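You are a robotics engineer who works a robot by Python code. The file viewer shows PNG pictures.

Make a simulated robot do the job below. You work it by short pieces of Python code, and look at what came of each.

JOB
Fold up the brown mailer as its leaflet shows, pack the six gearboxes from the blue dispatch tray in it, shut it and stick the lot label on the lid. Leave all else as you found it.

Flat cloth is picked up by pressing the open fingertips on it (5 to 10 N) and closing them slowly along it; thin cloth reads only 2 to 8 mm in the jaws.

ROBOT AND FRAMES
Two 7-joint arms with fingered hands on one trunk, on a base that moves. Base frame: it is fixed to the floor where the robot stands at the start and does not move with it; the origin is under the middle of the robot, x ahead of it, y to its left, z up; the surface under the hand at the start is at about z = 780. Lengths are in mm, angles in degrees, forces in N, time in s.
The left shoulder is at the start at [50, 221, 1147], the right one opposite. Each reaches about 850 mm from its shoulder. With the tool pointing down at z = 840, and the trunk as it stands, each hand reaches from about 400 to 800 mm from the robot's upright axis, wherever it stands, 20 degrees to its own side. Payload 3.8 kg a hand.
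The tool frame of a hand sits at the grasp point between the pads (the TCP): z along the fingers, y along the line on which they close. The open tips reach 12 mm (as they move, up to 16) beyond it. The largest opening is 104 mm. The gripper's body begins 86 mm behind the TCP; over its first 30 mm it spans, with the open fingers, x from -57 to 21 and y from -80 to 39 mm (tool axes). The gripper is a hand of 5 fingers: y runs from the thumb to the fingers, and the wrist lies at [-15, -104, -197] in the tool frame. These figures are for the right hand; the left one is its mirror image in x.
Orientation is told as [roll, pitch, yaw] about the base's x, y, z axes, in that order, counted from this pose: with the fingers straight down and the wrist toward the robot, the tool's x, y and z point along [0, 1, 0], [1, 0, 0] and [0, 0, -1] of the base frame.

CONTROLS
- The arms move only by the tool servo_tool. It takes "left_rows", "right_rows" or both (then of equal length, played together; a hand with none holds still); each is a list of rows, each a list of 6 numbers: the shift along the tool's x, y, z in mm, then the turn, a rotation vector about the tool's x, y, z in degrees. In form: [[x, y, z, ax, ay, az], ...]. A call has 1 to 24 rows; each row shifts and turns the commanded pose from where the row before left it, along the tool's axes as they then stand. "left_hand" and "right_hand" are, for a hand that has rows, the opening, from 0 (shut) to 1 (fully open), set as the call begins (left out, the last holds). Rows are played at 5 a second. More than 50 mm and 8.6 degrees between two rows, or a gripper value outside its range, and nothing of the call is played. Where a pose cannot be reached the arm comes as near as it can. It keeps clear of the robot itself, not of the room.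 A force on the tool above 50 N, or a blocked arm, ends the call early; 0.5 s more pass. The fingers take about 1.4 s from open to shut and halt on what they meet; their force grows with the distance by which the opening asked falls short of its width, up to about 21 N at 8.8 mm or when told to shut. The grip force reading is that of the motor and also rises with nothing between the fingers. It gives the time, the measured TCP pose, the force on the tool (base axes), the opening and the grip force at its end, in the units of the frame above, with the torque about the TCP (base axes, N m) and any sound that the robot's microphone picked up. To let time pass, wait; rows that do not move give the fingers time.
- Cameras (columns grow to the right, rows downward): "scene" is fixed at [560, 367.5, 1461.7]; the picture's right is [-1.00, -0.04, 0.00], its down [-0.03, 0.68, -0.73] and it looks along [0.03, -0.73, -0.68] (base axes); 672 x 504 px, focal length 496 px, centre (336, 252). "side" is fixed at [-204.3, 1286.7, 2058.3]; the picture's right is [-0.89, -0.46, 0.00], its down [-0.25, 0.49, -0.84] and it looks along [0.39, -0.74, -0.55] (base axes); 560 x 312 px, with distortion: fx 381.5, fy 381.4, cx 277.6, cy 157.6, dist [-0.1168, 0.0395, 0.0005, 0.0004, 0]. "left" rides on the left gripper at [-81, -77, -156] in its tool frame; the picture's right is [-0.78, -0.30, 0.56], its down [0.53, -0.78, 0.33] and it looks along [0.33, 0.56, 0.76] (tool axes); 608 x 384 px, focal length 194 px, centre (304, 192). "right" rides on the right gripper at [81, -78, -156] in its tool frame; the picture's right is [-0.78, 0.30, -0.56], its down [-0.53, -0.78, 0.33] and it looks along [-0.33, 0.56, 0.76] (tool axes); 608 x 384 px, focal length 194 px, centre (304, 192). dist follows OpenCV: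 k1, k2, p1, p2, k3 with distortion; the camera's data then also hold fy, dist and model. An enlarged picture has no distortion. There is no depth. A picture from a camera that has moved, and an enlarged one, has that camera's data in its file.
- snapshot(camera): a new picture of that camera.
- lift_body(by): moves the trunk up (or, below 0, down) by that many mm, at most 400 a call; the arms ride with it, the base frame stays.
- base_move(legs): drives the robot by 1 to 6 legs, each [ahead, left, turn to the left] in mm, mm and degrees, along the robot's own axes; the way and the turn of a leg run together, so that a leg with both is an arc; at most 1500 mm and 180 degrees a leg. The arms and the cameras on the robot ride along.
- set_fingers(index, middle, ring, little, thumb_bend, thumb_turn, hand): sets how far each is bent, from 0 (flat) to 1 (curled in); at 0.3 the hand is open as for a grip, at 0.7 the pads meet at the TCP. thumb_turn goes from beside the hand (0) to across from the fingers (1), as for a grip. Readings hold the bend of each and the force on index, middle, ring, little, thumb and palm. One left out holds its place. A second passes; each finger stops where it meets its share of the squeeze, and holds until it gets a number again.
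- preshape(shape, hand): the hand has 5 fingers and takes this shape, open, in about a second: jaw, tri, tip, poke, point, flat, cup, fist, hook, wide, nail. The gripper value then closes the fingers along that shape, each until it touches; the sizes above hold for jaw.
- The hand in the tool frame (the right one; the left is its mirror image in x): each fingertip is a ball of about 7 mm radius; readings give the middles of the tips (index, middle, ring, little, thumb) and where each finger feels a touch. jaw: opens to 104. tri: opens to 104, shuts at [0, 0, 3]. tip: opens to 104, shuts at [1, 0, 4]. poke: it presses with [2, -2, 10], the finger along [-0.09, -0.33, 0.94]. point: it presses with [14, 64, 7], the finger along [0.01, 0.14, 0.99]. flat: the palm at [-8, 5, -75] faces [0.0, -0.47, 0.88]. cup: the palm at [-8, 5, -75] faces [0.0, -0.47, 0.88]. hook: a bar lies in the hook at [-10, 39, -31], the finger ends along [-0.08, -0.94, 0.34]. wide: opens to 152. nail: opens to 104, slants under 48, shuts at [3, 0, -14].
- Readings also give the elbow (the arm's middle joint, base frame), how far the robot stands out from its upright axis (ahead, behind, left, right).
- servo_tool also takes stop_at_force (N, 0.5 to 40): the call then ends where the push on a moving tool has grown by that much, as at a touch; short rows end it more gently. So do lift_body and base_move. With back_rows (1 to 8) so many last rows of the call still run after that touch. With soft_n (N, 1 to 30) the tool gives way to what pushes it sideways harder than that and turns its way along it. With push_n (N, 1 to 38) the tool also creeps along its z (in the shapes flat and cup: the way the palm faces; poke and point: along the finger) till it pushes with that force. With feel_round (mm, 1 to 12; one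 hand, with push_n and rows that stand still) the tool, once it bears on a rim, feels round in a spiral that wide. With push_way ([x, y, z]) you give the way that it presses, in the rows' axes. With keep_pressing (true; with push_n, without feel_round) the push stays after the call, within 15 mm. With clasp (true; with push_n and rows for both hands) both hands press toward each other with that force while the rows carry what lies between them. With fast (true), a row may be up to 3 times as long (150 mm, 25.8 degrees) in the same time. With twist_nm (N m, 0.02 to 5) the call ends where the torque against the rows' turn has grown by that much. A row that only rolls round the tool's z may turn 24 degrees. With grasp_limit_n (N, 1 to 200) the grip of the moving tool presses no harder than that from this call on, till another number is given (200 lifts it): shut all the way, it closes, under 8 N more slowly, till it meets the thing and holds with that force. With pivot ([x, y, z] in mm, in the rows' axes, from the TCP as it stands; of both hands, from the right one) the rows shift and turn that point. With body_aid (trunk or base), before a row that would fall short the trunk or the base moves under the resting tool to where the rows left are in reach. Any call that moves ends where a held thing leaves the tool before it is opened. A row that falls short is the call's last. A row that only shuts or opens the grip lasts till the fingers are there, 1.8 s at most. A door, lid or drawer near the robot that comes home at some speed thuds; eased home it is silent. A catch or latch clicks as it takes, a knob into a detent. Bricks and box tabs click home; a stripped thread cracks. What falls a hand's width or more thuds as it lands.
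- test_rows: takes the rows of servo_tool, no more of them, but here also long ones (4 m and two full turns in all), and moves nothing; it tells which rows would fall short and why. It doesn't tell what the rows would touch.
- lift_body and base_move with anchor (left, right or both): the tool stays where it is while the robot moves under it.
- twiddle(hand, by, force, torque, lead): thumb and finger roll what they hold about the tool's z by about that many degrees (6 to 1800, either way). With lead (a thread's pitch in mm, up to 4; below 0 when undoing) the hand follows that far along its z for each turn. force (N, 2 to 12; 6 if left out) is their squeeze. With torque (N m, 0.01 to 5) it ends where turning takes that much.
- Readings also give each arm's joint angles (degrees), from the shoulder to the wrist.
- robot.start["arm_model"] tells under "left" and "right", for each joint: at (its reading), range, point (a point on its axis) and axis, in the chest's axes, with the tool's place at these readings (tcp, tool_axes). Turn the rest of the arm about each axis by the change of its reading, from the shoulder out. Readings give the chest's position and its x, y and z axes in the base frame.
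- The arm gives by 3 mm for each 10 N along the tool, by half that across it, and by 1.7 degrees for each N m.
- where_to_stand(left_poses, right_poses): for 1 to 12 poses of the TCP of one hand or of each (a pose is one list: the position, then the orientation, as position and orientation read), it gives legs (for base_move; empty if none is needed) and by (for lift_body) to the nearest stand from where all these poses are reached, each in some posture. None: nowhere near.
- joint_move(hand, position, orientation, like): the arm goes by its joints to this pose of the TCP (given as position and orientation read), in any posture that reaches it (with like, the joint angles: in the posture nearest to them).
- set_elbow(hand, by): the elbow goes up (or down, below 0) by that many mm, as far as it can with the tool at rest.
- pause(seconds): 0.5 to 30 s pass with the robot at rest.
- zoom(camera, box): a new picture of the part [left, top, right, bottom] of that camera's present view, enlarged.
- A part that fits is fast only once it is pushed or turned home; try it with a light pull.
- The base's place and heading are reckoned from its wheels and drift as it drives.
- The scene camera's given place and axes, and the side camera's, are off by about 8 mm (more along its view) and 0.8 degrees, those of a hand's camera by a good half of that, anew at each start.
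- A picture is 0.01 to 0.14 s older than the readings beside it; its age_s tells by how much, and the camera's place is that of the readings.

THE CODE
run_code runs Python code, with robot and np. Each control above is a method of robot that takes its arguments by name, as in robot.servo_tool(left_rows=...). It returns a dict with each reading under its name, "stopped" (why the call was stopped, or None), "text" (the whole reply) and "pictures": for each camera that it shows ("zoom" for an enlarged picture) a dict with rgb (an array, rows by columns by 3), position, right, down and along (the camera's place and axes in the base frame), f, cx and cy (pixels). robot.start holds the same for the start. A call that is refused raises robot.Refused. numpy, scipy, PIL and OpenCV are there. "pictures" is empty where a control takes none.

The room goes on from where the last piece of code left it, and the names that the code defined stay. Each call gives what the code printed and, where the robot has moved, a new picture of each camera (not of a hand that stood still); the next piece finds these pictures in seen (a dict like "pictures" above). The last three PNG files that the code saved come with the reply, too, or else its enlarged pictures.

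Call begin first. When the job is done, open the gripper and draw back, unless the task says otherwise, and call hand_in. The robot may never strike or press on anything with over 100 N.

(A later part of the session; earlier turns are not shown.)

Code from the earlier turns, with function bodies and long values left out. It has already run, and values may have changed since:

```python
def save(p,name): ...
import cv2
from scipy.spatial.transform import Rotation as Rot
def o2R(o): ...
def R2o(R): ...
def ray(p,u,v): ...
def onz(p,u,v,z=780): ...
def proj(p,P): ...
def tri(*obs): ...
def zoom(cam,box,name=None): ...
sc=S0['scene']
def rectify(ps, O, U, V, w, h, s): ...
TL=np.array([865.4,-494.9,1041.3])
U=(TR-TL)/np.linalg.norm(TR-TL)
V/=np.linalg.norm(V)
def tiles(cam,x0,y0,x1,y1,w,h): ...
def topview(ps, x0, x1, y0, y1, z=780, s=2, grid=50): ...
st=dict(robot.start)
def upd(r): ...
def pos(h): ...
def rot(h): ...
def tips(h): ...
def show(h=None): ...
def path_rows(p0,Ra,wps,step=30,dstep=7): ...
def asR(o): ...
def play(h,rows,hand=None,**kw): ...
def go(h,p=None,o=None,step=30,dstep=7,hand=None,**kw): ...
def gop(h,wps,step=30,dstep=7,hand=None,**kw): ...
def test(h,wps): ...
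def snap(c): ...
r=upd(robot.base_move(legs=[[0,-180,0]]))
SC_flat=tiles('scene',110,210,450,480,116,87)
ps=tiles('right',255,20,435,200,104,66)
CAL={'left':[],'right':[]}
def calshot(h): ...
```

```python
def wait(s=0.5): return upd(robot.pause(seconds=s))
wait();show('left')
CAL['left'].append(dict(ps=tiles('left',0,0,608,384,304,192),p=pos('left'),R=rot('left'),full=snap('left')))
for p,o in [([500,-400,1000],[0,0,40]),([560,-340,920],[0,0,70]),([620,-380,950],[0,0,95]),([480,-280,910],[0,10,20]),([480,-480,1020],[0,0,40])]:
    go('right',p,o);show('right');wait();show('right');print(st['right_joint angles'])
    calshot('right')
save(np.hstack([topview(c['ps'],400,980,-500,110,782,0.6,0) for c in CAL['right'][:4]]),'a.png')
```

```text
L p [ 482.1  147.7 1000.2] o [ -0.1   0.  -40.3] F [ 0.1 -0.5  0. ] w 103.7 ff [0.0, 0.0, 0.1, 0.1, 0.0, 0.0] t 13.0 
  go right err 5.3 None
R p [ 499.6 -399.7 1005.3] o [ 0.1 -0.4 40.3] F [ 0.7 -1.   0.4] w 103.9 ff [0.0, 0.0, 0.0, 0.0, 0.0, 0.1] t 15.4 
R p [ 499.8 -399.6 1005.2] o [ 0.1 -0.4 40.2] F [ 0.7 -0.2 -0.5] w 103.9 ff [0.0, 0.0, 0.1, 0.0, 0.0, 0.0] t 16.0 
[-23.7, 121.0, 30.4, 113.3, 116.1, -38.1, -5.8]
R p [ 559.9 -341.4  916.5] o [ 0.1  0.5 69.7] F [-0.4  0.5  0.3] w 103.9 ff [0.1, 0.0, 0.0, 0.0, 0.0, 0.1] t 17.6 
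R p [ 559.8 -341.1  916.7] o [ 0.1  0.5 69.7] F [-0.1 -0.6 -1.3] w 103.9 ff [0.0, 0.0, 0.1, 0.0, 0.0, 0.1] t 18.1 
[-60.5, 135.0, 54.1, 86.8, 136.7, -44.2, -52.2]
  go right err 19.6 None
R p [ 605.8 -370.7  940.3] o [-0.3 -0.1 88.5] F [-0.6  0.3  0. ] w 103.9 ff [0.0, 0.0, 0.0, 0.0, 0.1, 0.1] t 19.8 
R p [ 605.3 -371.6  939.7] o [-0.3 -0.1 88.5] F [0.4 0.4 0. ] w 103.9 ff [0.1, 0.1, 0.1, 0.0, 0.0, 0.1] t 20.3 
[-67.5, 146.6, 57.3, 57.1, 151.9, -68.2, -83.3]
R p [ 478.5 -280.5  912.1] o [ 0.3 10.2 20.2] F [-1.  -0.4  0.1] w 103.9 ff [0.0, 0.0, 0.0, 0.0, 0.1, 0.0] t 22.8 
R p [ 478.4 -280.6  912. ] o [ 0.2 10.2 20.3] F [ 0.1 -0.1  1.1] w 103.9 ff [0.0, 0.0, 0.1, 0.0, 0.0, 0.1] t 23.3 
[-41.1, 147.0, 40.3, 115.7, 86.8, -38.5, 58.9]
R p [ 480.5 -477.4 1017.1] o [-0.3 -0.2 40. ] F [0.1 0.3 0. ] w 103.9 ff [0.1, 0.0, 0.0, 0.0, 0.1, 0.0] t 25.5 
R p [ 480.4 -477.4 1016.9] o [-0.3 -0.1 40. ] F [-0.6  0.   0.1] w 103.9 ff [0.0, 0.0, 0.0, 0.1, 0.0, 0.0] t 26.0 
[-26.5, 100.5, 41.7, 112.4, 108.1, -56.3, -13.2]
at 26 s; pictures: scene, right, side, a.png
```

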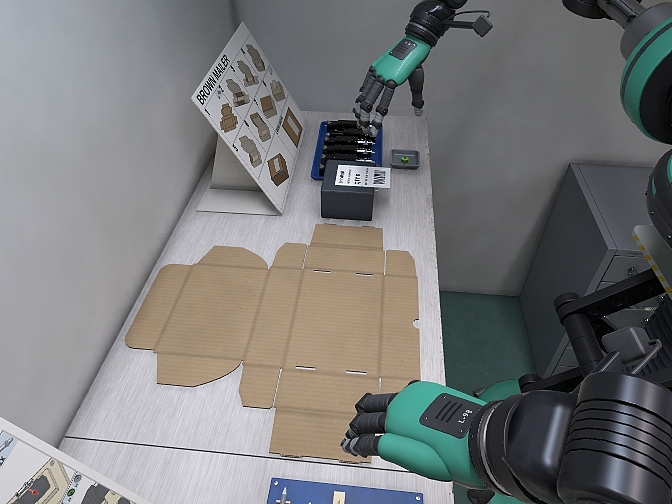

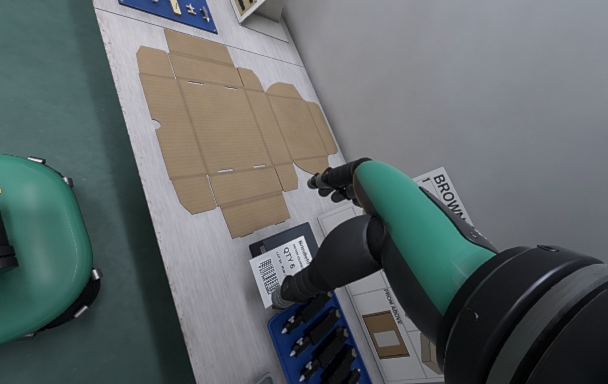

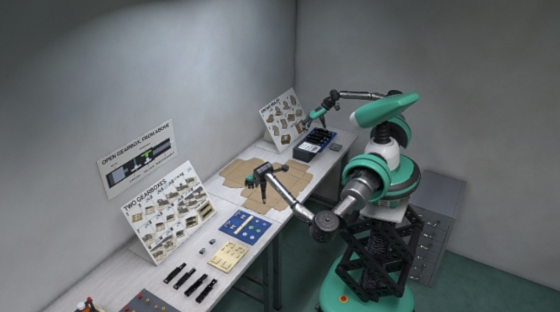

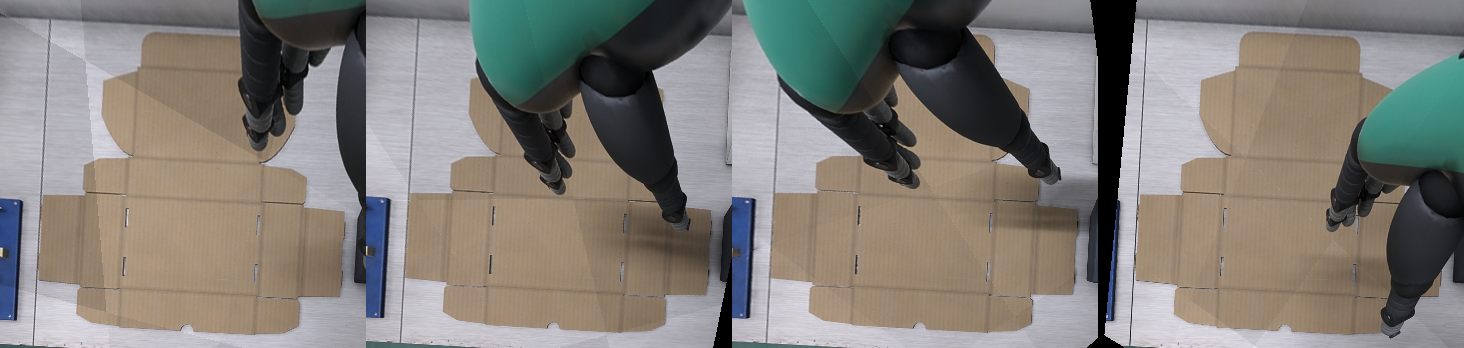

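```python
from scipy.optimize import least_squares
X0,X1,Y0,Y1,SS=380,980,-520,130,2
def brown(im):
    f=im.astype(np.float32);return np.clip((f[...,0]-f[...,2])/(f.sum(2)+30)*8,-0.1,0.9)
ref=topview(SC_flat,X0,X1,Y0,Y1,782,SS,0);refb=brown(ref)
feats=[(627,-88),(545,-83),(613,-307),(533,-302),(447,-185),(466,0),(445,-71),(508,-4),(524,62),(666,54),(672,-15),(716,-16),(731,-95),(800,-46),(857,-50),(878,-109),(930,-122),(920,-308),(864,-317),(837,-373),(780,-369),(718,-311),(693,-388),(649,-383),(635,-450),(493,-441),(491,-374),(449,-372),(431,-298)]
def w2i(x,y): return (Y1-y)*SS,(X1-x)*SS
def i2w(u,v): return X1-v/SS,Y1-u/SS
obs=[]
for h in CAL:
  for k,c in enumerate(CAL[h]):
    im=topview(c['ps'],X0,X1,Y0,Y1,782,SS,0);b=brown(im);cur=[]
    for j,(x,y) in enumerate(feats):
        u,v=map(int,w2i(x,y));a=40;s=44
        if min(u,v)-a-s<0: continue
        T=refb[v-a:v+a+1,u-a:u+a+1];W=b[v-a-s:v+a+s+1,u-a-s:u+a+s+1]
        if W.shape!=(2*(a+s)+1,)*2: continue
        m=cv2.matchTemplate(W,T,cv2.TM_CCOEFF_NORMED);_,mx,_,(lu,lv)=cv2.minMaxLoc(m)
        uu,vv=u+lu-s,v+lv-s
        if mx>(0.7 if j<4 else 0.9) and im[vv-a:vv+a,uu-a:uu+a].sum(2).min()>0 and 0<lu<2*s and 0<lv<2*s:
            cur.append((h,k,j,np.array([*i2w(uu,vv),782.])))
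    obs+=cur; print(h,k,len(cur),np.median([o[3][:2]-feats[o[2]] for o in cur],0) if cur else '')
def corrected(p,d,Rt):
    # d: 6-vector; Rt: frame in which it is given
    Q=Rt@Rot.from_rotvec(np.radians(d[3:])).as_matrix()@Rt.T
    q=dict(p);q['position']=np.array(p['position'])+Rt@d[:3]
    for k in('right','down','along'):q[k]=Q@np.array(p[k])
    return q
OB=[(h,k,j,proj(CAL[h][k]['full'],P)) for h,k,j,P in obs]
fs=np.array([proj(sc,[x,y,782]) for x,y in feats])
def res(x,zfix=None):
    d={'left':x[0:6],'right':x[6:12]};ds=x[12:18];z=x[18] if zfix is None else zfix
    s=corrected(sc,ds,np.eye(3));P=[onz(s,u,v,z) for u,v in fs]
    cams={(h,k):corrected(c['full'],d[h],c['R']) for h in CAL for k,c in enumerate(CAL[h])}
    out=[(onz(cams[h,k],*uv,z)-P[j])[:2] for h,k,j,uv in OB]
    return np.concatenate([np.ravel(out),x[:18]/np.array([4,4,4,.5,.5,.5]*2+[8,8,8,.8,.8,.8])*1.0,[(x[18]-782)/10]])
sol=least_squares(res,np.r_[np.zeros(18),782],loss='soft_l1')
np.set_printoptions(precision=2)
print(sol.x);r_=res(sol.x)[:-19];print(np.std(r_),np.median(abs(r_)))
np.set_printoptions(precision=1)
save(ref[::4,::4],'a.png')
```

```text
left 0 27 [ -9.5 -11.5]
left 1 20 [-5.2 -7.8]
left 2 19 [ -4.5 -12. ]
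left 3 22 [-7.8 -9.8]
left 4 27 [ -7.5 -11.5]
left 5 27 [ -7.5 -11.5]
right 0 26 [ -9.5 -14.5]
right 1 20 [ -5.8 -16.5]
right 2 21 [ -5.5 -16. ]
right 3 21 [ -9.5 -14. ]
right 4 29 [-10.  -15.5]
[ -4.76  -1.55   0.19  -0.12   0.82   0.18   2.85   4.91   2.99   0.04   0.14   0.68   1.71 -17.22  -8.41   0.01   0.31  -0.43 779.39]
1.6066108463460465 0.4753054488216861
at 26 s; pictures: a.png
```

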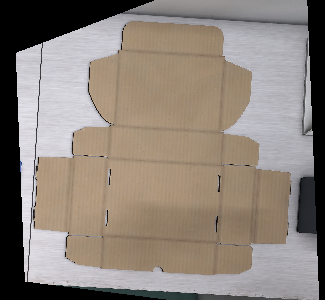

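```python
def shape(h,s): return upd(robot.preshape(shape=s,hand=h))
def fingers(h,**k): return upd(robot.set_fingers(hand=h,**k))
def zoomat(cam,P,half,name=None,base=None):
    p=snap(cam);u,v=proj(p,P);H,W=p['rgb'].shape[:2]
    w=half;hh=half*H/W
    u=np.clip(u,w,W-w);v=np.clip(v,hh,H-hh)
    return zoom(cam,[u-w,v-hh,u+w,v+hh],name)
print(test('left',[([540,60,1050],[-40,0,0])]))
print(test('left',[([540,60,1050],[40,0,0])]))
go('left',[540,60,1050],[-40,0,0]);show('left');print(st['left_joint angles'])
ims=[]
for s,g in [('nail',0.4),('poke',None),('point',None),('flat',None)]:
    shape('left',s)
    if g is not None: play('left',[[0]*6]*3,hand=g)
    print(s,st['left_bend'],st['left_fingertips'],st['left_width'])
    ims.append(zoomat('scene',pos('left')+rot('left')@[0,0,-60],130)['rgb'])
save(np.vstack([np.hstack(ims[:2]),np.hstack(ims[2:])]),'a.png')
```

```text
every row is in reach
left fingertips at the last pose, as now bent (base frame): [[597.0, 55.0, 1051.0], [598.0, 67.0, 1040.0], [599.0, 82.0, 1032.0], [596.0, 106.0, 1037.0], [480.0, 60.0, 1048.0]]
every row is in reach
left fingertips at the last pose, as now bent (base frame): [[597.0, 58.0, 1044.0], [598.0, 72.0, 1054.0], [599.0, 83.0, 1068.0], [596.0, 82.0, 1092.0], [480.0, 62.0, 1048.0]]
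L p [ 538.7   60.3 1050.7] o [-40.4  -0.1   0.1] F [-0.1 -0.7  0.7] w 103.7 ff [0.0, 0.0, 0.0, 0.1, 0.0, 0.1] t 28.2 
[47.3, 69.0, -22.7, 106.7, 92.4, -60.8, 38.8]
nail [0.64, 0.93, 0.95, 0.96, 0.42, 1.0] [[-2.3, 28.2, -13.7], [9.0, -4.3, -46.1], [25.4, -7.9, -55.2], [35.7, -7.8, -61.5], [-1.0, -28.7, -14.7]] 41.8
poke [0.71, 0.9, 0.91, 0.92, 1.0, 0.87] [[-2.0, -2.3, 1.3], [8.8, -3.3, -42.3], [24.7, -6.4, -48.6], [38.0, -8.5, -54.9], [-15.9, 3.4, -36.7]] 0.2
point [0.26, 0.99, 0.96, 0.95, 1.0, 0.63] [[-14.3, 66.7, -2.1], [9.5, -6.7, -55.2], [25.3, -10.6, -57.2], [38.6, -11.1, -59.7], [-18.5, 33.6, -27.2]] 0.2
flat [0.02, 0.06, 0.08, 0.17, 0.33, 0.16] [[-12.5, 95.0, -22.5], [11.2, 99.6, -12.0], [32.1, 89.0, -15.2], [55.3, 66.1, -27.1], [-41.0, 57.0, -46.9]] 95.8
at 35 s; pictures: scene, left, side, a.png
```

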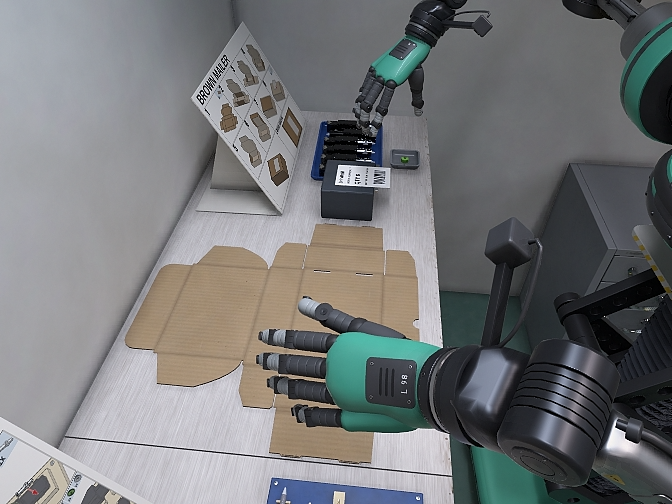

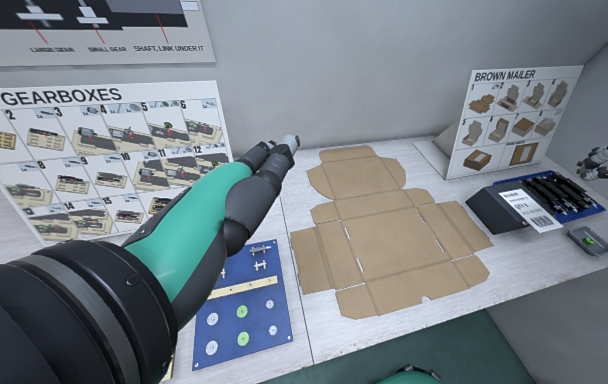

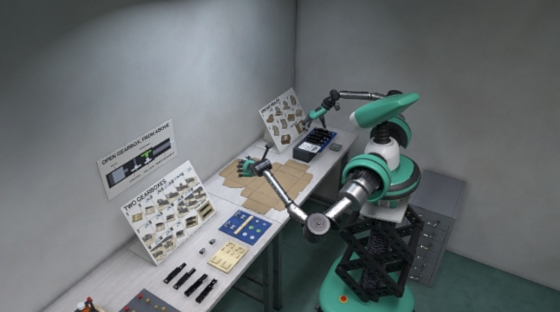

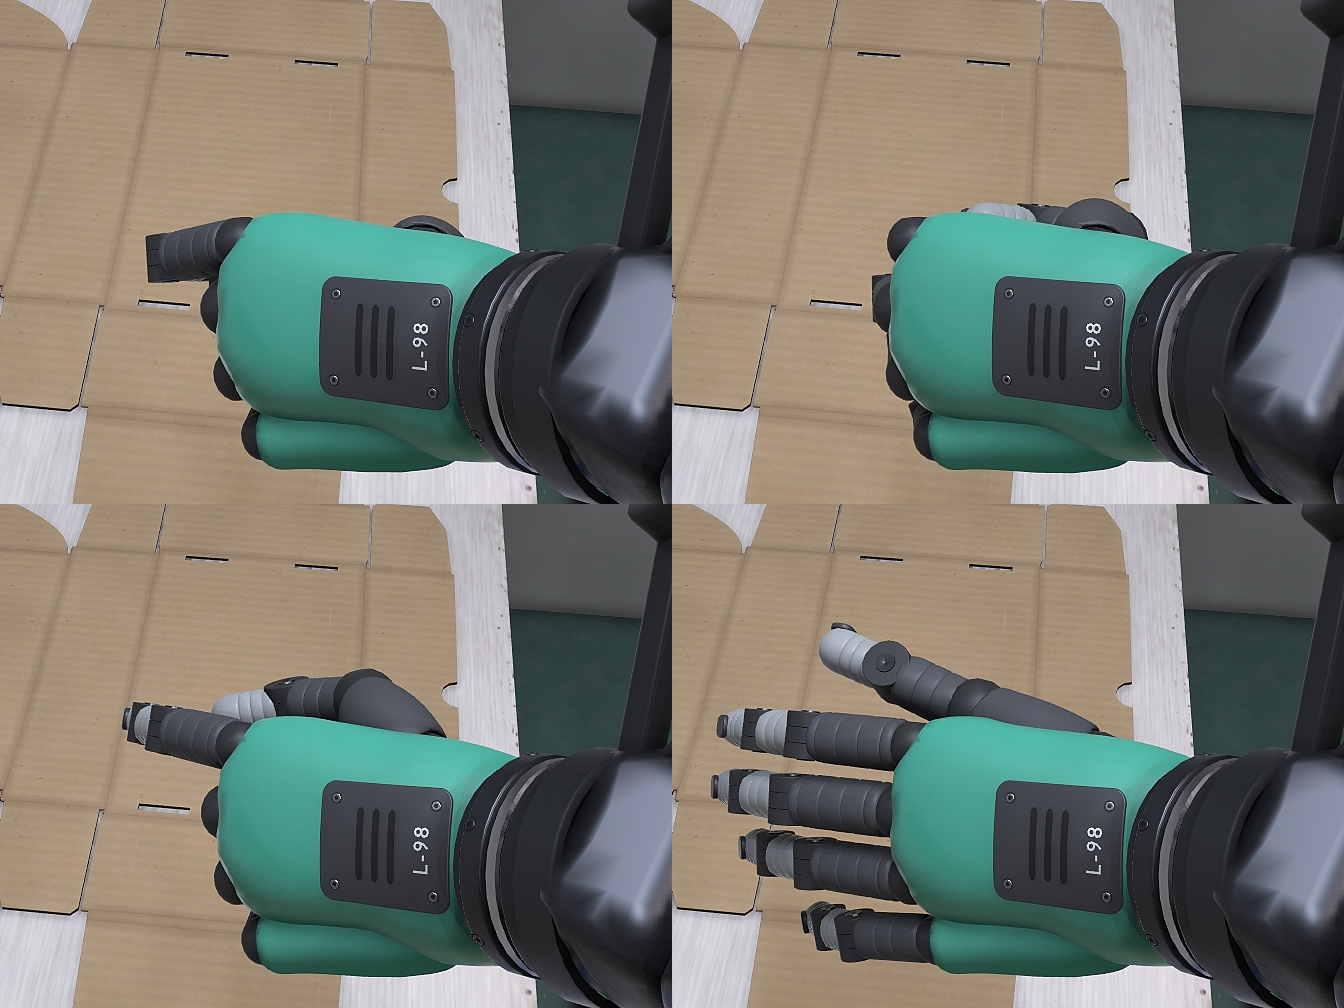

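```python
CD={'left':sol.x[0:6].copy(),'right':sol.x[6:12].copy(),'scene':sol.x[12:18].copy()}
def fix(p,cam):
    if cam=='scene': return corrected(p,CD['scene'],np.eye(3))
    if cam in('left','right'): return corrected(p,CD[cam],rot(cam))
    return p
def csnap(c): return fix(snap(c),c)
def czoom(c,box,name=None): return fix(zoom(c,box,name),c)
def zoomat(cam,P,half,name=None):
    p=csnap(cam);u,v=proj(p,P);H,W=p['rgb'].shape[:2]
    w=half;hh=half*H/W
    u=np.clip(u,w,W-w);v=np.clip(v,hh,H-hh)
    return czoom(cam,[u-w,v-hh,u+w,v+hh],name)
def toolview(h,cam,x=0,y0=-130,y1=130,z0=-170,z1=30,s=2.5,half=130):
    p=zoomat(cam,pos(h)+rot(h)@[x,(y0+y1)/2,(z0+z1)/2],half)
    im=rectify([p],pos(h)+rot(h)@[x,y1,z0],-rot(h)[:,1],rot(h)[:,2],y1-y0,z1-z0,s).copy()
    for y in range(int(np.ceil(y0/20))*20,y1,20):
        for z in range(int(np.ceil(z0/20))*20,z1,20):
            cv2.drawMarker(im,(int((y1-y)*s),int((z-z0)*s)),(255,0,0) if (y or z) else (0,255,0),0,5 if (y or z) else 15,1)
    t=st[h+'_fingertips']
    for i in(0,4): cv2.circle(im,(int((y1-t[i][1])*s),int((t[i][2]-z0)*s)),int(7*s),(255,255,0),1)
    return im
go('left',[540,0,1080],[46,0,0]);show('left');print(st['left_joint angles'])
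ims=[]
for s,g in [('flat',None),('point',None),('poke',None),('nail',0.4)]:
    shape('left',s)
    if g is not None: play('left',[[0]*6]*3,hand=g)
    ims.append(toolview('left','scene'))
save(np.vstack([np.hstack(ims[:2]),np.hstack(ims[2:])]),'a.png')
save(toolview('left','scene',0,-60,60,-70,10,9,60),'b.png')
```

```text
L p [ 538.8    0.1 1078.6] o [46.4 -0.2  0. ] F [-0.3  0.  -0.4] w 0.1 ff [0.1, 0.1, 0.0, 0.1, 0.1, 0.0] t 38.2 
[106.0, 32.8, -85.8, 104.4, 42.5, -115.4, 39.4]
at 45 s; pictures: scene, left, side, a.png, b.png
```

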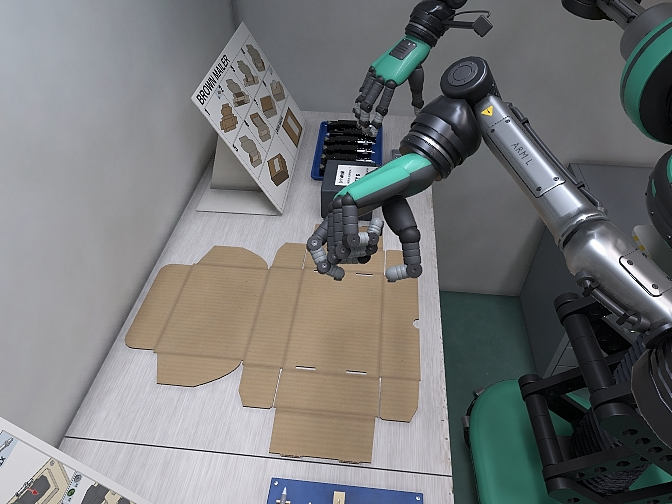

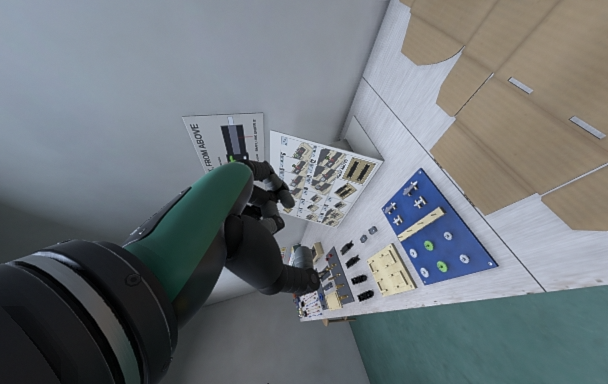

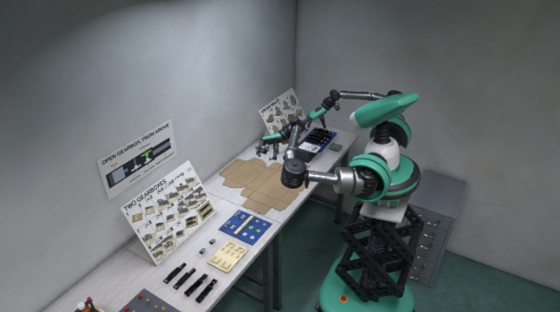

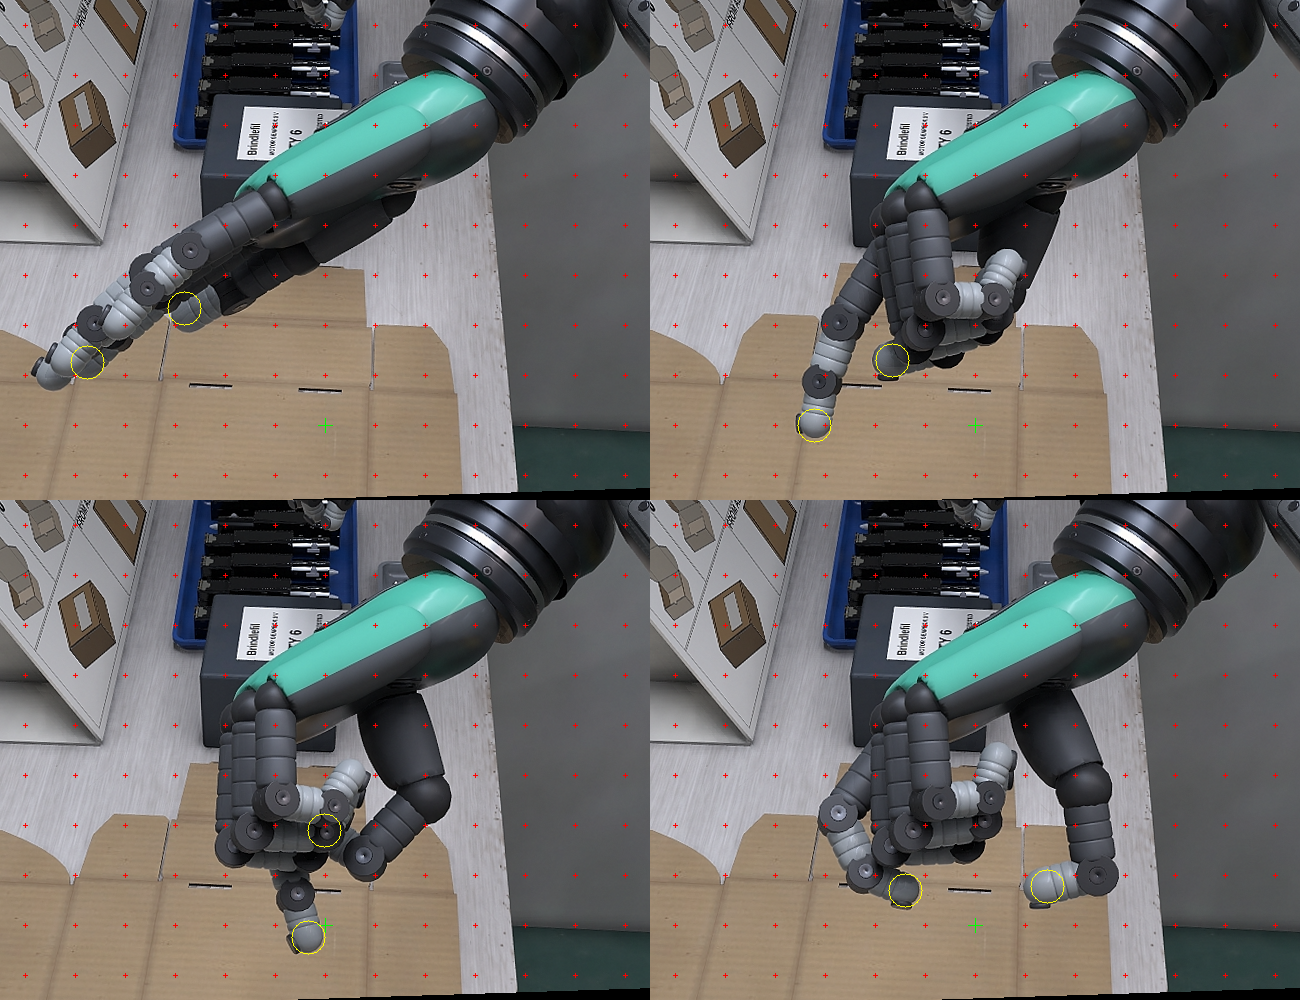

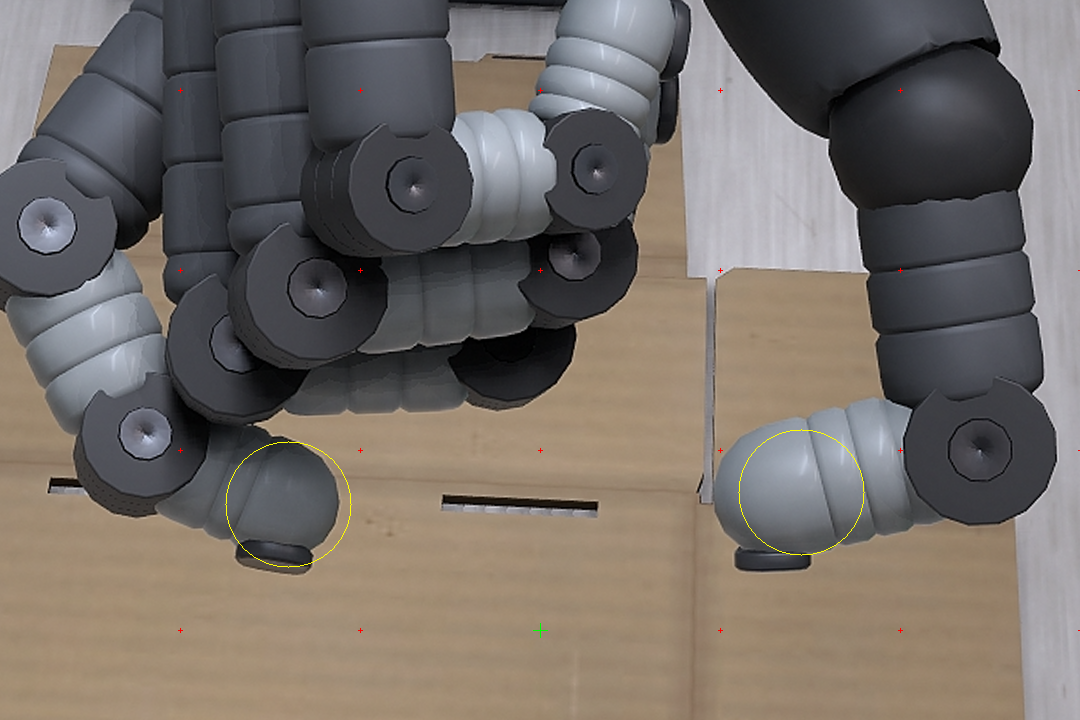

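```python
def goc(h,p=None,o=None,tol=0.8,n=2,**kw):
    p=pos(h) if p is None else np.array(p,float);R=rot(h) if o is None else asR(o)
    r=go(h,p,R,**kw)
    for i in range(n):
        if r['stopped']: break
        if np.linalg.norm(pos(h)-p)<tol and Rot.from_matrix(rot(h).T@R).magnitude()<0.008: break
        r=go(h,p,R)
    return r
def tcp_for(P,R,off): return np.array(P,float)-asR(R)@np.array(off,float)
def rel(h,d,step=5,**kw):
    return play(h,path_rows(pos(h),rot(h),[(pos(h)+np.array(d,float),None)],step),**kw)
go('left',[540,0,1000],[0,0,-45]);shape('left','poke')
for P in ([570,-150],[760,-20]):
    goc('left',[P[0],P[1],830],[0,0,-45]);goc('left',[P[0],P[1],800],[0,0,-45]);show('left')
    r=rel('left',[0,0,-20],1,stop_at_force=2);show('left');print(tips('left')[0],r['stopped'])
    r=play('left',[[0]*6]*5,push_n=3);show('left');print(tips('left')[0],st['left_fingertips'][0])
    print(r['text'])
    rel('left',[0,0,40],10)
```

```text
L p [ 569.7 -150.1  799.9] o [  0.1   0.1 -45.2] F [ 0.1 -0.2  0.3] w 0.1 ff [0.0, 0.0, 0.0, 0.1, 0.0, 0.0] t 52.7 
L p [ 570.5 -149.5  794.4] o [  0.1  -0.1 -45.1] F [-0.7 -0.4  2.5] w 0.1 ff [1.1, 0.0, 0.0, 0.0, 0.0, 0.0] t 54.9 STOP stopped in row 9 (left hand): the force on the tool changed by as much as was asked; the commanded pose now lies on the row's line, as far along as the tool got
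[ 569.6 -150.7  790.8] stopped in row 9 (left hand): the force on the tool changed by as much as was asked; the commanded pose now lies on the row's line, as far along as the tool got
L p [ 569.  -148.8  793.9] o [  0.1  -0.5 -45.1] F [-1.6 -0.4  3.5] w 0.1 ff [3.8, 0.0, 0.0, 0.0, 0.1, 0.0] t 56.5 
[ 568.1 -150.   790.3] [-1.5, 0.2, 3.6]
time_s: 56.5
left_position: [569.0, -148.8, 793.9]
left_orientation: [0.1, -0.5, -45.1]
left_force: [-1.6, -0.4, 3.5]
left_mean force: [-0.36, -0.35, 2.67]
left_torque: [-0.04, 0.01, -0.01]
left_width: 0.1
left_gripper_force: 0.2
left_shape: poke
left_bend: [0.71, 0.93, 0.95, 0.96, 1.0, 1.0]
left_finger forces: [3.8, 0.0, 0.0, 0.0, 0.1, 0.0]
left_fingertips: [[-1.5, 0.2, 3.6], [9.3, -4.6, -47.4], [24.8, -6.7, -54.9], [38.2, -8.9, -61.3], [-5.7, -3.8, -41.2]]
left_touch: [[-4.8, 3.7, 10.7], -, -, -, -]
left_joint angles: [72.9, 34.3, -81.5, 87.0, 63.3, -46.0, 10.2]
left_elbow: [287.7, 178.1, 1041.1]
right_position: [479.3, -477.4, 1017.7]
right_orientation: [-0.3, -0.1, 40.0]
right_force: [1.0, 0.5, 0.1]
right_mean force: [0.27, -0.14, 0.05]
right_torque: [0.02, 0.01, -0.01]
right_width: 103.9
right_gripper_force: 0.0
right_shape: jaw
right_bend: [0.3, 0.3, 0.3, 0.3, 0.3, 0.97]
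right_finger forces: [0.0, 0.1, 0.0, 0.0, 0.0, 0.1]
right_fingertips: [[6.9, 58.2, 3.0], [-10.8, 58.6, 3.6], [-28.8, 58.9, -0.2], [-43.0, 56.6, -19.0], [-0.3, -58.5, 1.8]]
right_joint angles: [-28.3, 100.2, 43.7, 112.4, 107.7, -56.8, -13.0]
right_elbow: [108.8, -689.6, 1190.9]
left joints allow a turn about the tool's z of: [80.0, -140.0]
trunk travel left (down, up): [-225.0, 232.0]
robot x, y, heading: [-1.6, -182.4, 0.0]
stands out: [629.0, 326.0, 433.0, 575.0]
chest position: [9.6, -185.0, 1151.4]
chest axes: [[0.99, -0.0025, -0.1411], [0.0026, 1.0, 0.0002], [0.1411, -0.0005, 0.99]]
  go left err 40.9 None
  go left err 40.8 None
  go left err 40.7 None
  go left err 51.4 None
  go left err 51.2 None
  go left err 50.5 None
L p [724.8 -40.5 829.8] o [  0.1  -0.2 -45.3] F [ 1.3 -0.2 -0.3] w 0.1 ff [0.0, 0.0, 0.0, 0.1, 0.0, 0.0] t 62.1 
L p [722.4 -41.4 808.8] o [  0.1  -0.3 -45.2] F [0.5 0.3 0.2] w 0.1 ff [0.1, 0.1, 0.0, 0.0, 0.0, 0.0] t 66.5 
[721.6 -43.4 806.2] None
L p [719.6 -39.  802.2] o [  0.1  -0.3 -45.2] F [-0.2 -0.6  0.1] w 0.1 ff [0.0, 0.0, 0.1, 0.0, 0.0, 0.0] t 68.0 
[718.8 -41.  799.6] [-2.0, 0.8, 2.6]
time_s: 68.0
left_position: [719.6, -39.0, 802.2]
left_orientation: [0.1, -0.3, -45.2]
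left_force: [-0.2, -0.6, 0.1]
left_mean force: [-0.13, -0.13, 0.12]
left_torque: [0.01, 0.01, -0.02]
left_width: 0.1
left_gripper_force: 0.1
left_shape: poke
left_bend: [0.71, 0.93, 0.95, 0.96, 1.0, 1.0]
left_finger forces: [0.0, 0.0, 0.1, 0.0, 0.0, 0.0]
left_fingertips: [[-2.0, 0.8, 2.6], [9.3, -4.6, -47.4], [24.8, -6.7, -54.9], [38.2, -8.9, -61.3], [-5.7, -3.8, -41.2]]
left_joint angles: [83.0, 4.0, -61.0, 6.4, 91.8, -53.2, -56.7]
left_elbow: [334.7, 28.4, 1083.5]
right_position: [480.2, -477.2, 1017.8]
right_orientation: [-0.3, -0.2, 40.0]
right_force: [-0.6, 0.4, -0.6]
right_mean force: [0.0, 0.05, 0.32]
right_torque: [-0.01, 0.0, 0.01]
right_width: 103.9
right_gripper_force: 0.1
right_shape: jaw
right_bend: [0.3, 0.3, 0.3, 0.3, 0.3, 0.97]
right_finger forces: [0.0, 0.0, 0.0, 0.0, 0.1, 0.1]
right_fingertips: [[6.9, 58.2, 3.0], [-10.8, 58.6, 3.6], [-28.8, 58.9, -0.2], [-43.0, 56.6, -19.0], [-0.3, -58.5, 1.8]]
right_joint angles: [-28.2, 100.1, 43.8, 112.4, 107.7, -56.9, -13.0]
right_elbow: [109.1, -686.4, 1191.3]
left joints allow a turn about the tool's z of: [0.0, 0.0]
trunk travel left (down, up): [-224.0, 232.0]
robot x, y, heading: [-1.6, -182.4, 0.0]
stands out: [780.0, 326.0, 304.0, 574.0]
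chest position: [11.0, -184.0, 1152.7]
chest axes: [[0.9898, -0.0025, -0.1426], [0.0025, 1.0, -0.0002], [0.1426, -0.0002, 0.9898]]
at 69 s; pictures: scene, left, side
```

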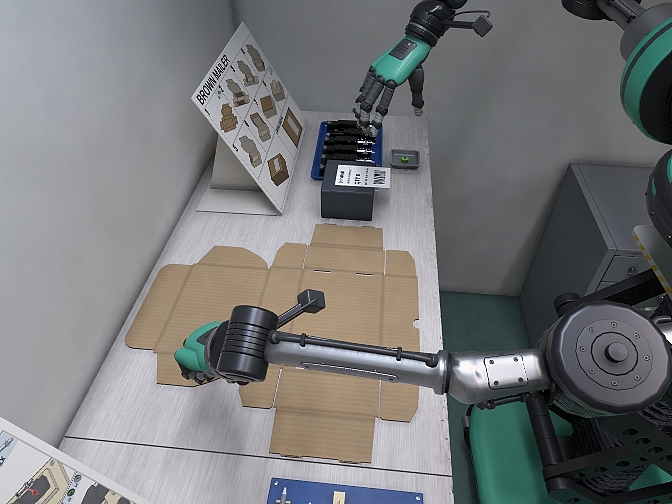

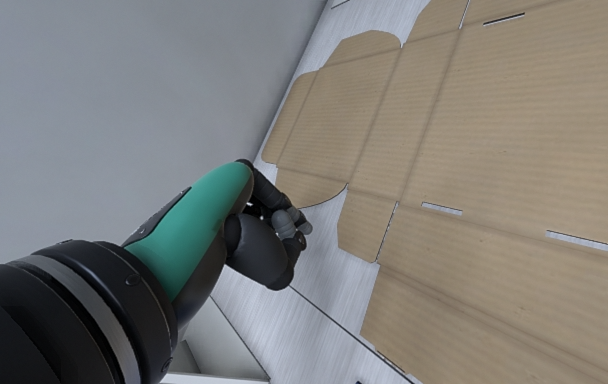

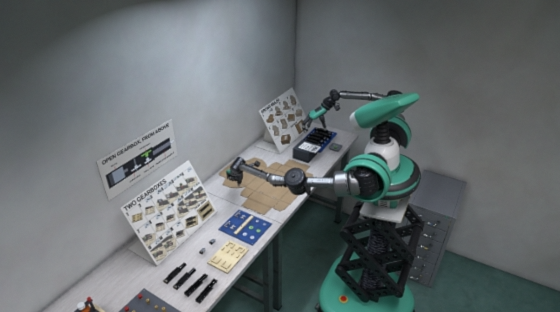

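```python
def touchpt(h,i=0):
    t=st.get(h+'_touch')
    if t is None or not isinstance(t[i],(list,tuple,np.ndarray)): return None
    return pos(h)+rot(h)@np.array(t[i],float)
go('left',[680,0,850],[0,0,-45])
for P in ([680,15],[620,15],[470,-150]):
    goc('left',[P[0],P[1],815],[0,0,-45]);goc('left',[P[0],P[1],800],[0,0,-45])
    r=rel('left',[0,0,-15],1,stop_at_force=2);print(tips('left')[0],touchpt('left'),st['left_finger forces'][0])
    r=play('left',[[0]*6]*5,push_n=3);print(tips('left')[0],touchpt('left'),st['left_finger forces'][0],st['left_touch'])
    rel('left',[0,0,25],10)
go('left',[450,200,1000],[0,0,-45])
```

```text
[679.5  14.  788.3] [680.2   9.3 779.9] 1.0
[679.1  15.7 787.7] [679.4  11.4 779.4] 3.4 [[-5.0, 3.6, 10.9], None, None, None, None]
  go left err 4.7 None
[618.7  12.8 792.4] [620.3   7.4 783.8] 1.0
[617.6  12.9 791.5] [618.4   9.3 782.3] 3.7 [[-4.5, 3.0, 11.2], None, None, None, None]
  go left err 4.1 None
[ 468.  -152.6  789.9] [ 468.7 -156.1  781.7] 2.0
[ 467.7 -152.1  790.6] [ 468.2 -156.7  782.5] 3.3 [[-5.0, 3.5, 10.8], None, None, None, None]
at 101 s; pictures: scene, left, side
```

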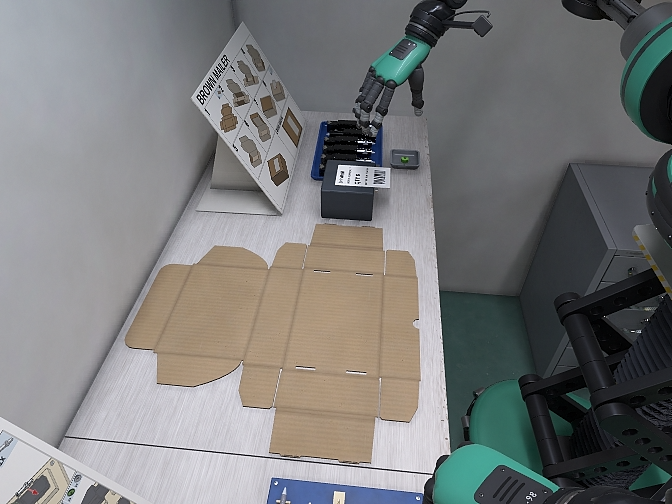

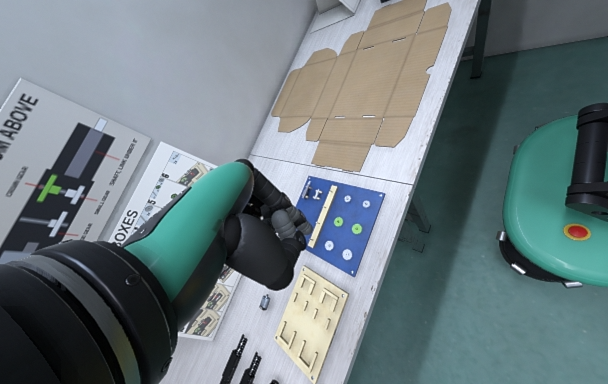

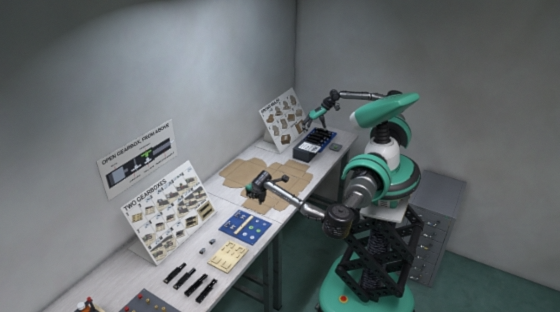

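```python
sol=least_squares(lambda x:res(x,782.5),np.r_[np.zeros(18),782],loss='soft_l1')
print(np.round(sol.x,2).tolist());r_=res(sol.x,782.5)[:-19];print(np.std(r_),np.median(abs(r_)))
CD={'left':sol.x[0:6].copy(),'right':sol.x[6:12].copy(),'scene':sol.x[12:18].copy()}
def ctiles(cam,*a): return [fix(p,cam) for p in tiles(cam,*a)]
ps=ctiles('scene',110,200,460,490,116,87)
save(topview(ps,380,960,-500,100,782.5,2.2),'a.png')
```

```text
[-4.63, -1.64, -2.72, -0.15, 0.82, 0.18, 2.66, 4.81, 0.12, 0.01, 0.14, 0.67, 1.64, -17.24, -5.17, 0.02, 0.29, -0.42, 782.0]
1.615088584162698 0.4853524516370271
at 101 s; pictures: a.png
```

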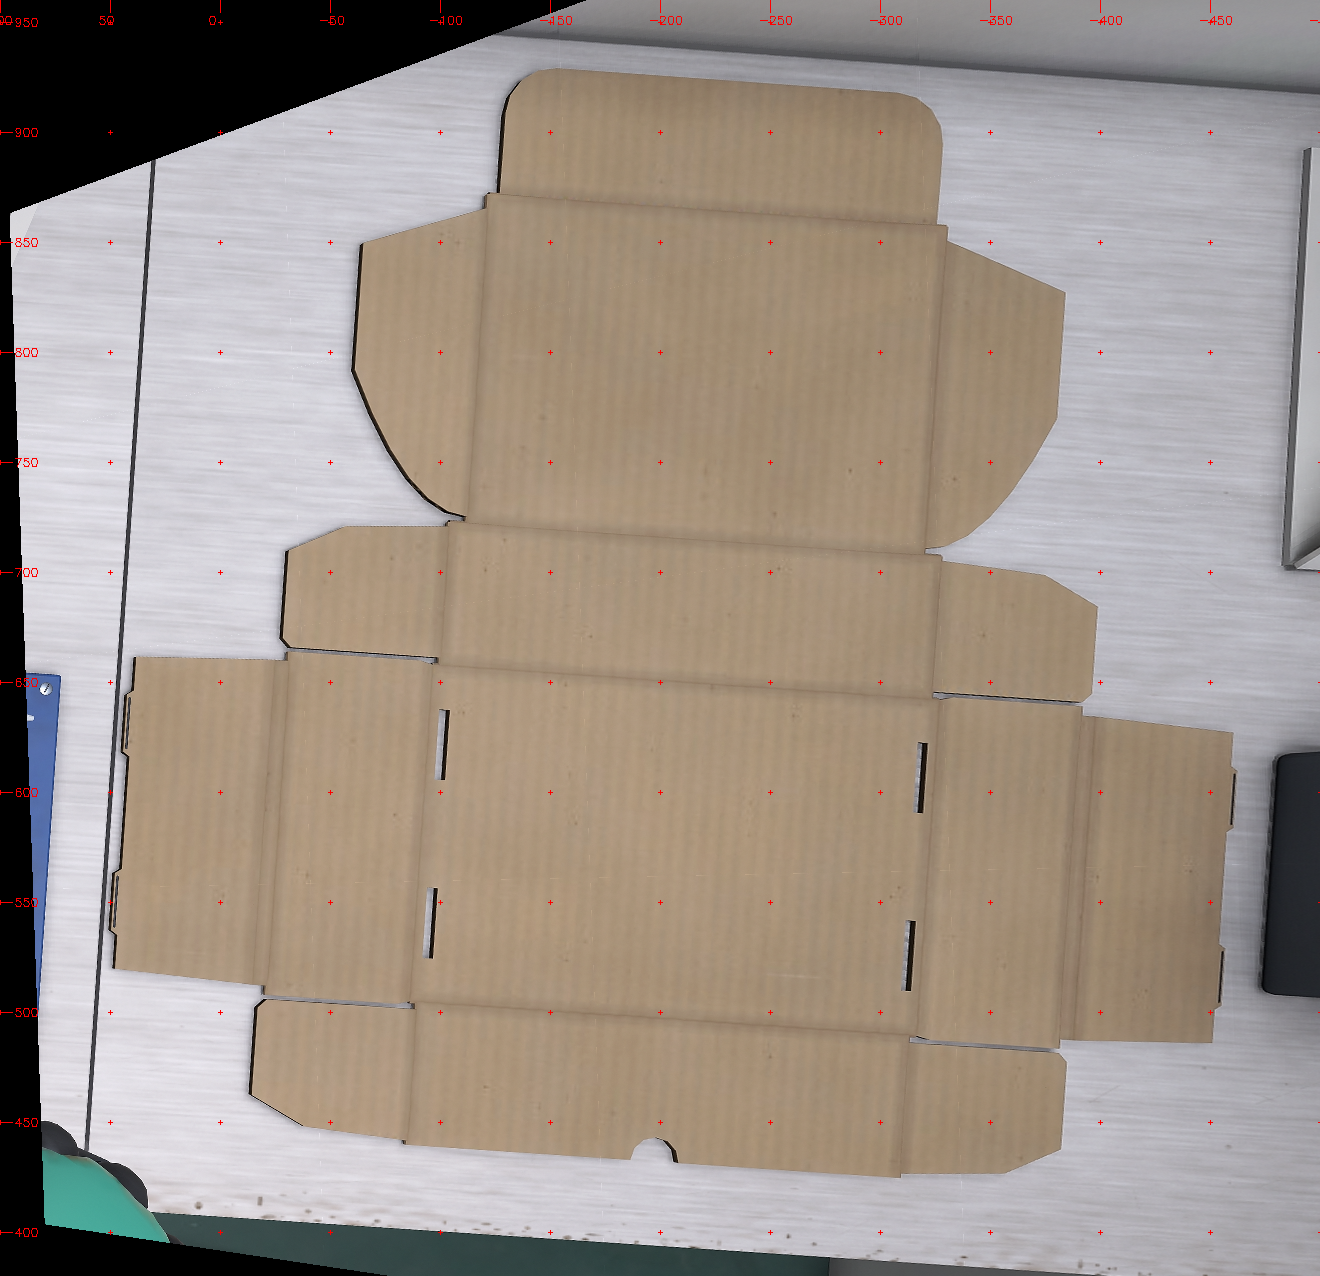

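```python
p=csnap('left')
save(topview([p]+ctiles('left',380,60,608,330,160,100),-100,700,-550,300,0,1.0,100),'a.png')
print(robot.where_to_stand(left_poses=[[760,-50,800,0,0,-60],[430,-150,800,0,0,0]],right_poses=[[760,-350,800,0,0,60],[600,-850,810,0,0,0]])['text'])
```

```text
legs: [[150.0, 0.0, 0.0]]
by: 0.0
at 101 s; pictures: scene, side, a.png
```

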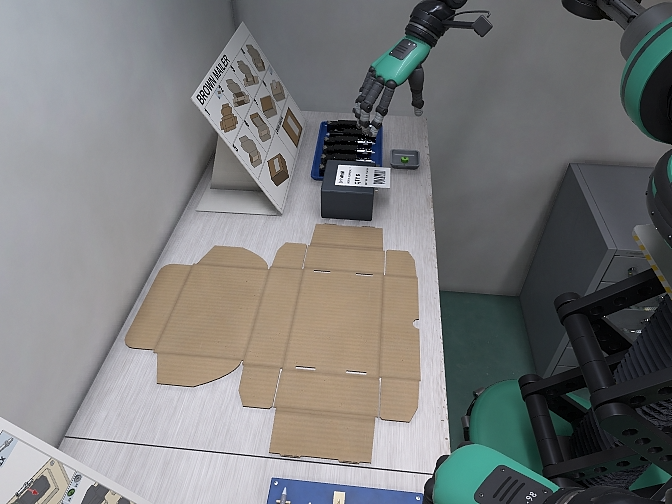

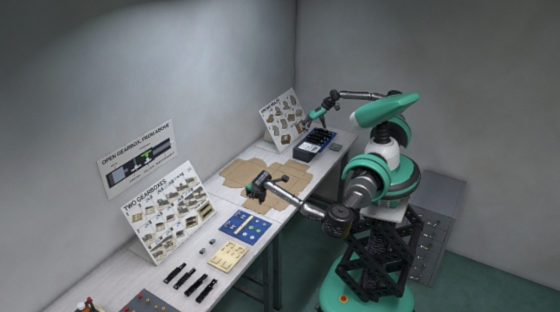

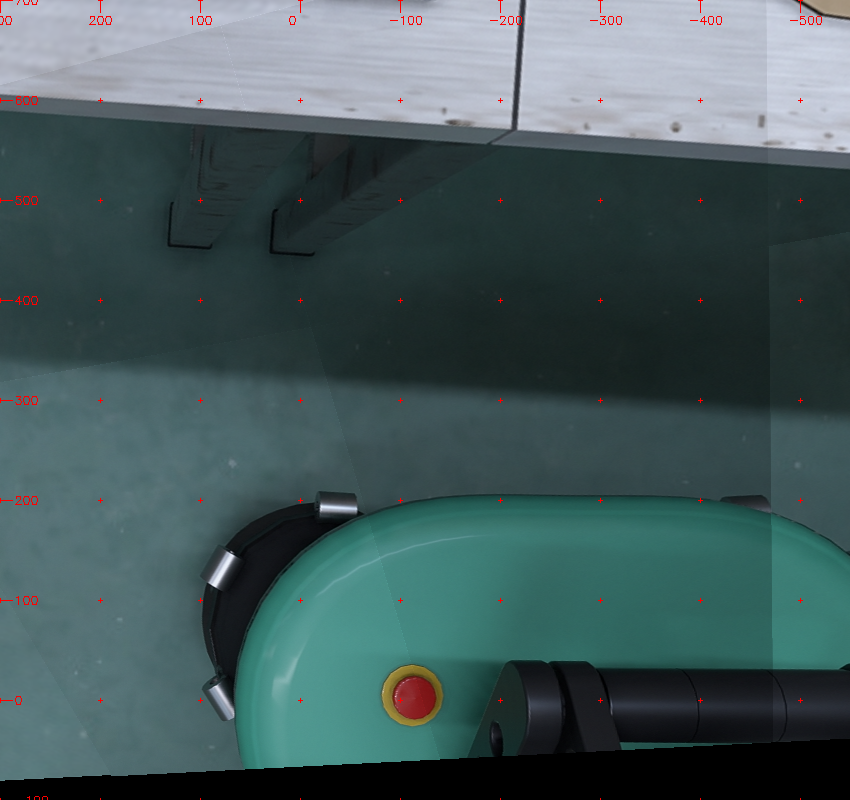

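```python
BX=dict(c=np.array([573.7,-207.2]),a=-3.95,z=781.5)
def Rz(a): return Rot.from_euler('z',a,degrees=True).as_matrix()
def B(u,v,w=0): return np.r_[BX['c'],780.]+Rz(BX['a'])@np.array([u,v,w],float)
def toB(P): return (np.asarray(P,float)-np.r_[BX['c'],780.])@Rz(BX['a'])
def BR(o): return Rz(BX['a'])@o2R(o)
def boxtop(ps,u0,u1,v0,v1,w=2.5,s=2,grid=50):
    im=rectify(ps,B(u1,v1,w),-Rz(BX['a'])[:,1],-Rz(BX['a'])[:,0],v1-v0,u1-u0,s).copy()
    if grid:
        for x in range(int(np.ceil(u0/grid))*grid,int(u1)+1,grid):
            v=int((u1-x)*s); cv2.putText(im,str(x),(2,v+4),0,0.4,(255,0,0),1)
            for y in range(int(np.ceil(v0/grid))*grid,int(v1)+1,grid):
                u=int((v1-y)*s); cv2.drawMarker(im,(u,v),(255,0,0),0,5,1)
        for y in range(int(np.ceil(v0/grid))*grid,int(v1)+1,grid):
            u=int((v1-y)*s); cv2.putText(im,str(y),(u-12,12),0,0.4,(255,0,0),1)
    return im
G=dict(U=77.2,V=115.0,EV=112.3,FH=64,BH=65,LL=149.5,LV=105.3,TH=58,SH=66.5,SP=6.5,IH=63,EL=71,WL=57)
def model(A):
    g=G;U,V=g['U'],g['V'];out={}
    def hinge(T,p,ax,ang):
        M=np.eye(4);M[:3,:3]=Rot.from_rotvec(np.radians(ang)*np.array(ax,float)).as_matrix();p=np.array(p,float);M[:3,3]=p-M[:3,:3]@p;return T@M
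    T0=np.eye(4);T0[:3,:3]=Rz(BX['a']);T0[:3,3]=B(0,0,1.5)
    def add(n,T,pts): out[n]=np.array([(T@[u,v,0,1])[:3] for u,v in pts])
    a=lambda k:A.get(k,0)
    add('base',T0,[(-U,-V),(U,-V),(U,V),(-U,V)])
    EV=g['EV'];f1=-U-g['FH'];b1=U+g['BH'];l1=b1+g['LL'];LV=g['LV']
    Tf=hinge(T0,[-U,0,0],[0,1,0],a('F'));add('F',Tf,[(-U,-EV),(f1,-EV),(f1,EV),(-U,EV)])
    Tb=hinge(T0,[U,0,0],[0,-1,0],a('B'));add('B',Tb,[(U,-EV),(b1,-EV),(b1,EV),(U,EV)])
    Tl=hinge(Tb,[b1,0,0],[0,-1,0],a('L'));add('L',Tl,[(b1,-LV),(l1,-LV),(l1,LV),(b1,LV)])
    Tt=hinge(Tl,[l1,0,0],[0,-1,0],a('T'));t1=l1+g['TH'];add('T',Tt,[(l1,-100),(t1-20,-100),(t1-6,-94),(t1,-80),(t1,80),(t1-6,94),(t1-20,100),(l1,100)])
    for s,n in((1,'l'),(-1,'r')):
        e=EV+g['EL']
        T=hinge(Tf,[0,s*EV,0],[s,0,0],a('EF'+n));add('EF'+n,T,[(-U-3,s*EV),(-U-3,s*e),(f1+17,s*e),(f1+4,s*(e-25)),(f1+2,s*EV)])
        T=hinge(Tb,[0,s*EV,0],[s,0,0],a('EB'+n));add('EB'+n,T,[(U+3,s*EV),(U+3,s*e),(b1-18,s*e),(b1-5,s*(e-25)),(b1-3,s*EV)])
        w=LV+g['WL']
        T=hinge(Tl,[0,s*LV,0],[s,0,0],a('W'+n));add('W'+n,T,[(b1+2,s*LV),(b1+9,s*(LV+17)),(b1+31,s*(LV+37)),(b1+64,s*w),(b1+123,s*w),(l1-7,s*LV)])
        s1=V+g['SH'];s2=s1+g['SP'];s3=s2+g['IH']
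        T=hinge(T0,[0,s*V,0],[s,0,0],a('S'+n));add('S'+n,T,[(-U,s*V),(-U,s*s1),(U,s*s1),(U,s*V)])
        T=hinge(T,[0,s*s1,0],[s,0,0],a('P'+n));T=hinge(T,[0,s*s2,0],[s,0,0],a('I'+n));add('I'+n,T,[(-74,s*s2),(-71,s*s3),(71,s*s3),(74,s*s2)])
    return out
def overlay(p,A,only=None,col=(255,0,0)):
    im=p['rgb'].copy()
    for n,P in model(A).items():
        if only and n not in only: continue
        if ((P-p['position'])@p['along']).min()<10: continue
        cv2.polylines(im,[np.round((proj(p,P)-0.5)*16).astype(np.int32)],True,col,1,cv2.LINE_AA,4)
    return im
im=boxtop(ps,-170,370,-270,270,2.5,2.2)
for n,P in model({}).items():
    q=toB(P);cv2.polylines(im,[np.round(np.c_[(270-q[:,1])*2.2,(370-q[:,0])*2.2]*16).astype(np.int32)],True,(0,0,255),1,cv2.LINE_AA,4)
save(im,'a.png')
r=upd(robot.joint_move(hand='right',position=[480,-420,1000],orientation=[0,0,40],like=[57,55,-33,115,73,-81,5]));print(st['right_joint angles'],st['right_elbow'],r['stopped'])
```

```text
[48.0, 63.8, -23.3, 117.2, 80.6, -78.9, -1.0] [159.3, -661.9, 1059.3] None
at 104 s; pictures: scene, right, side, a.png
```

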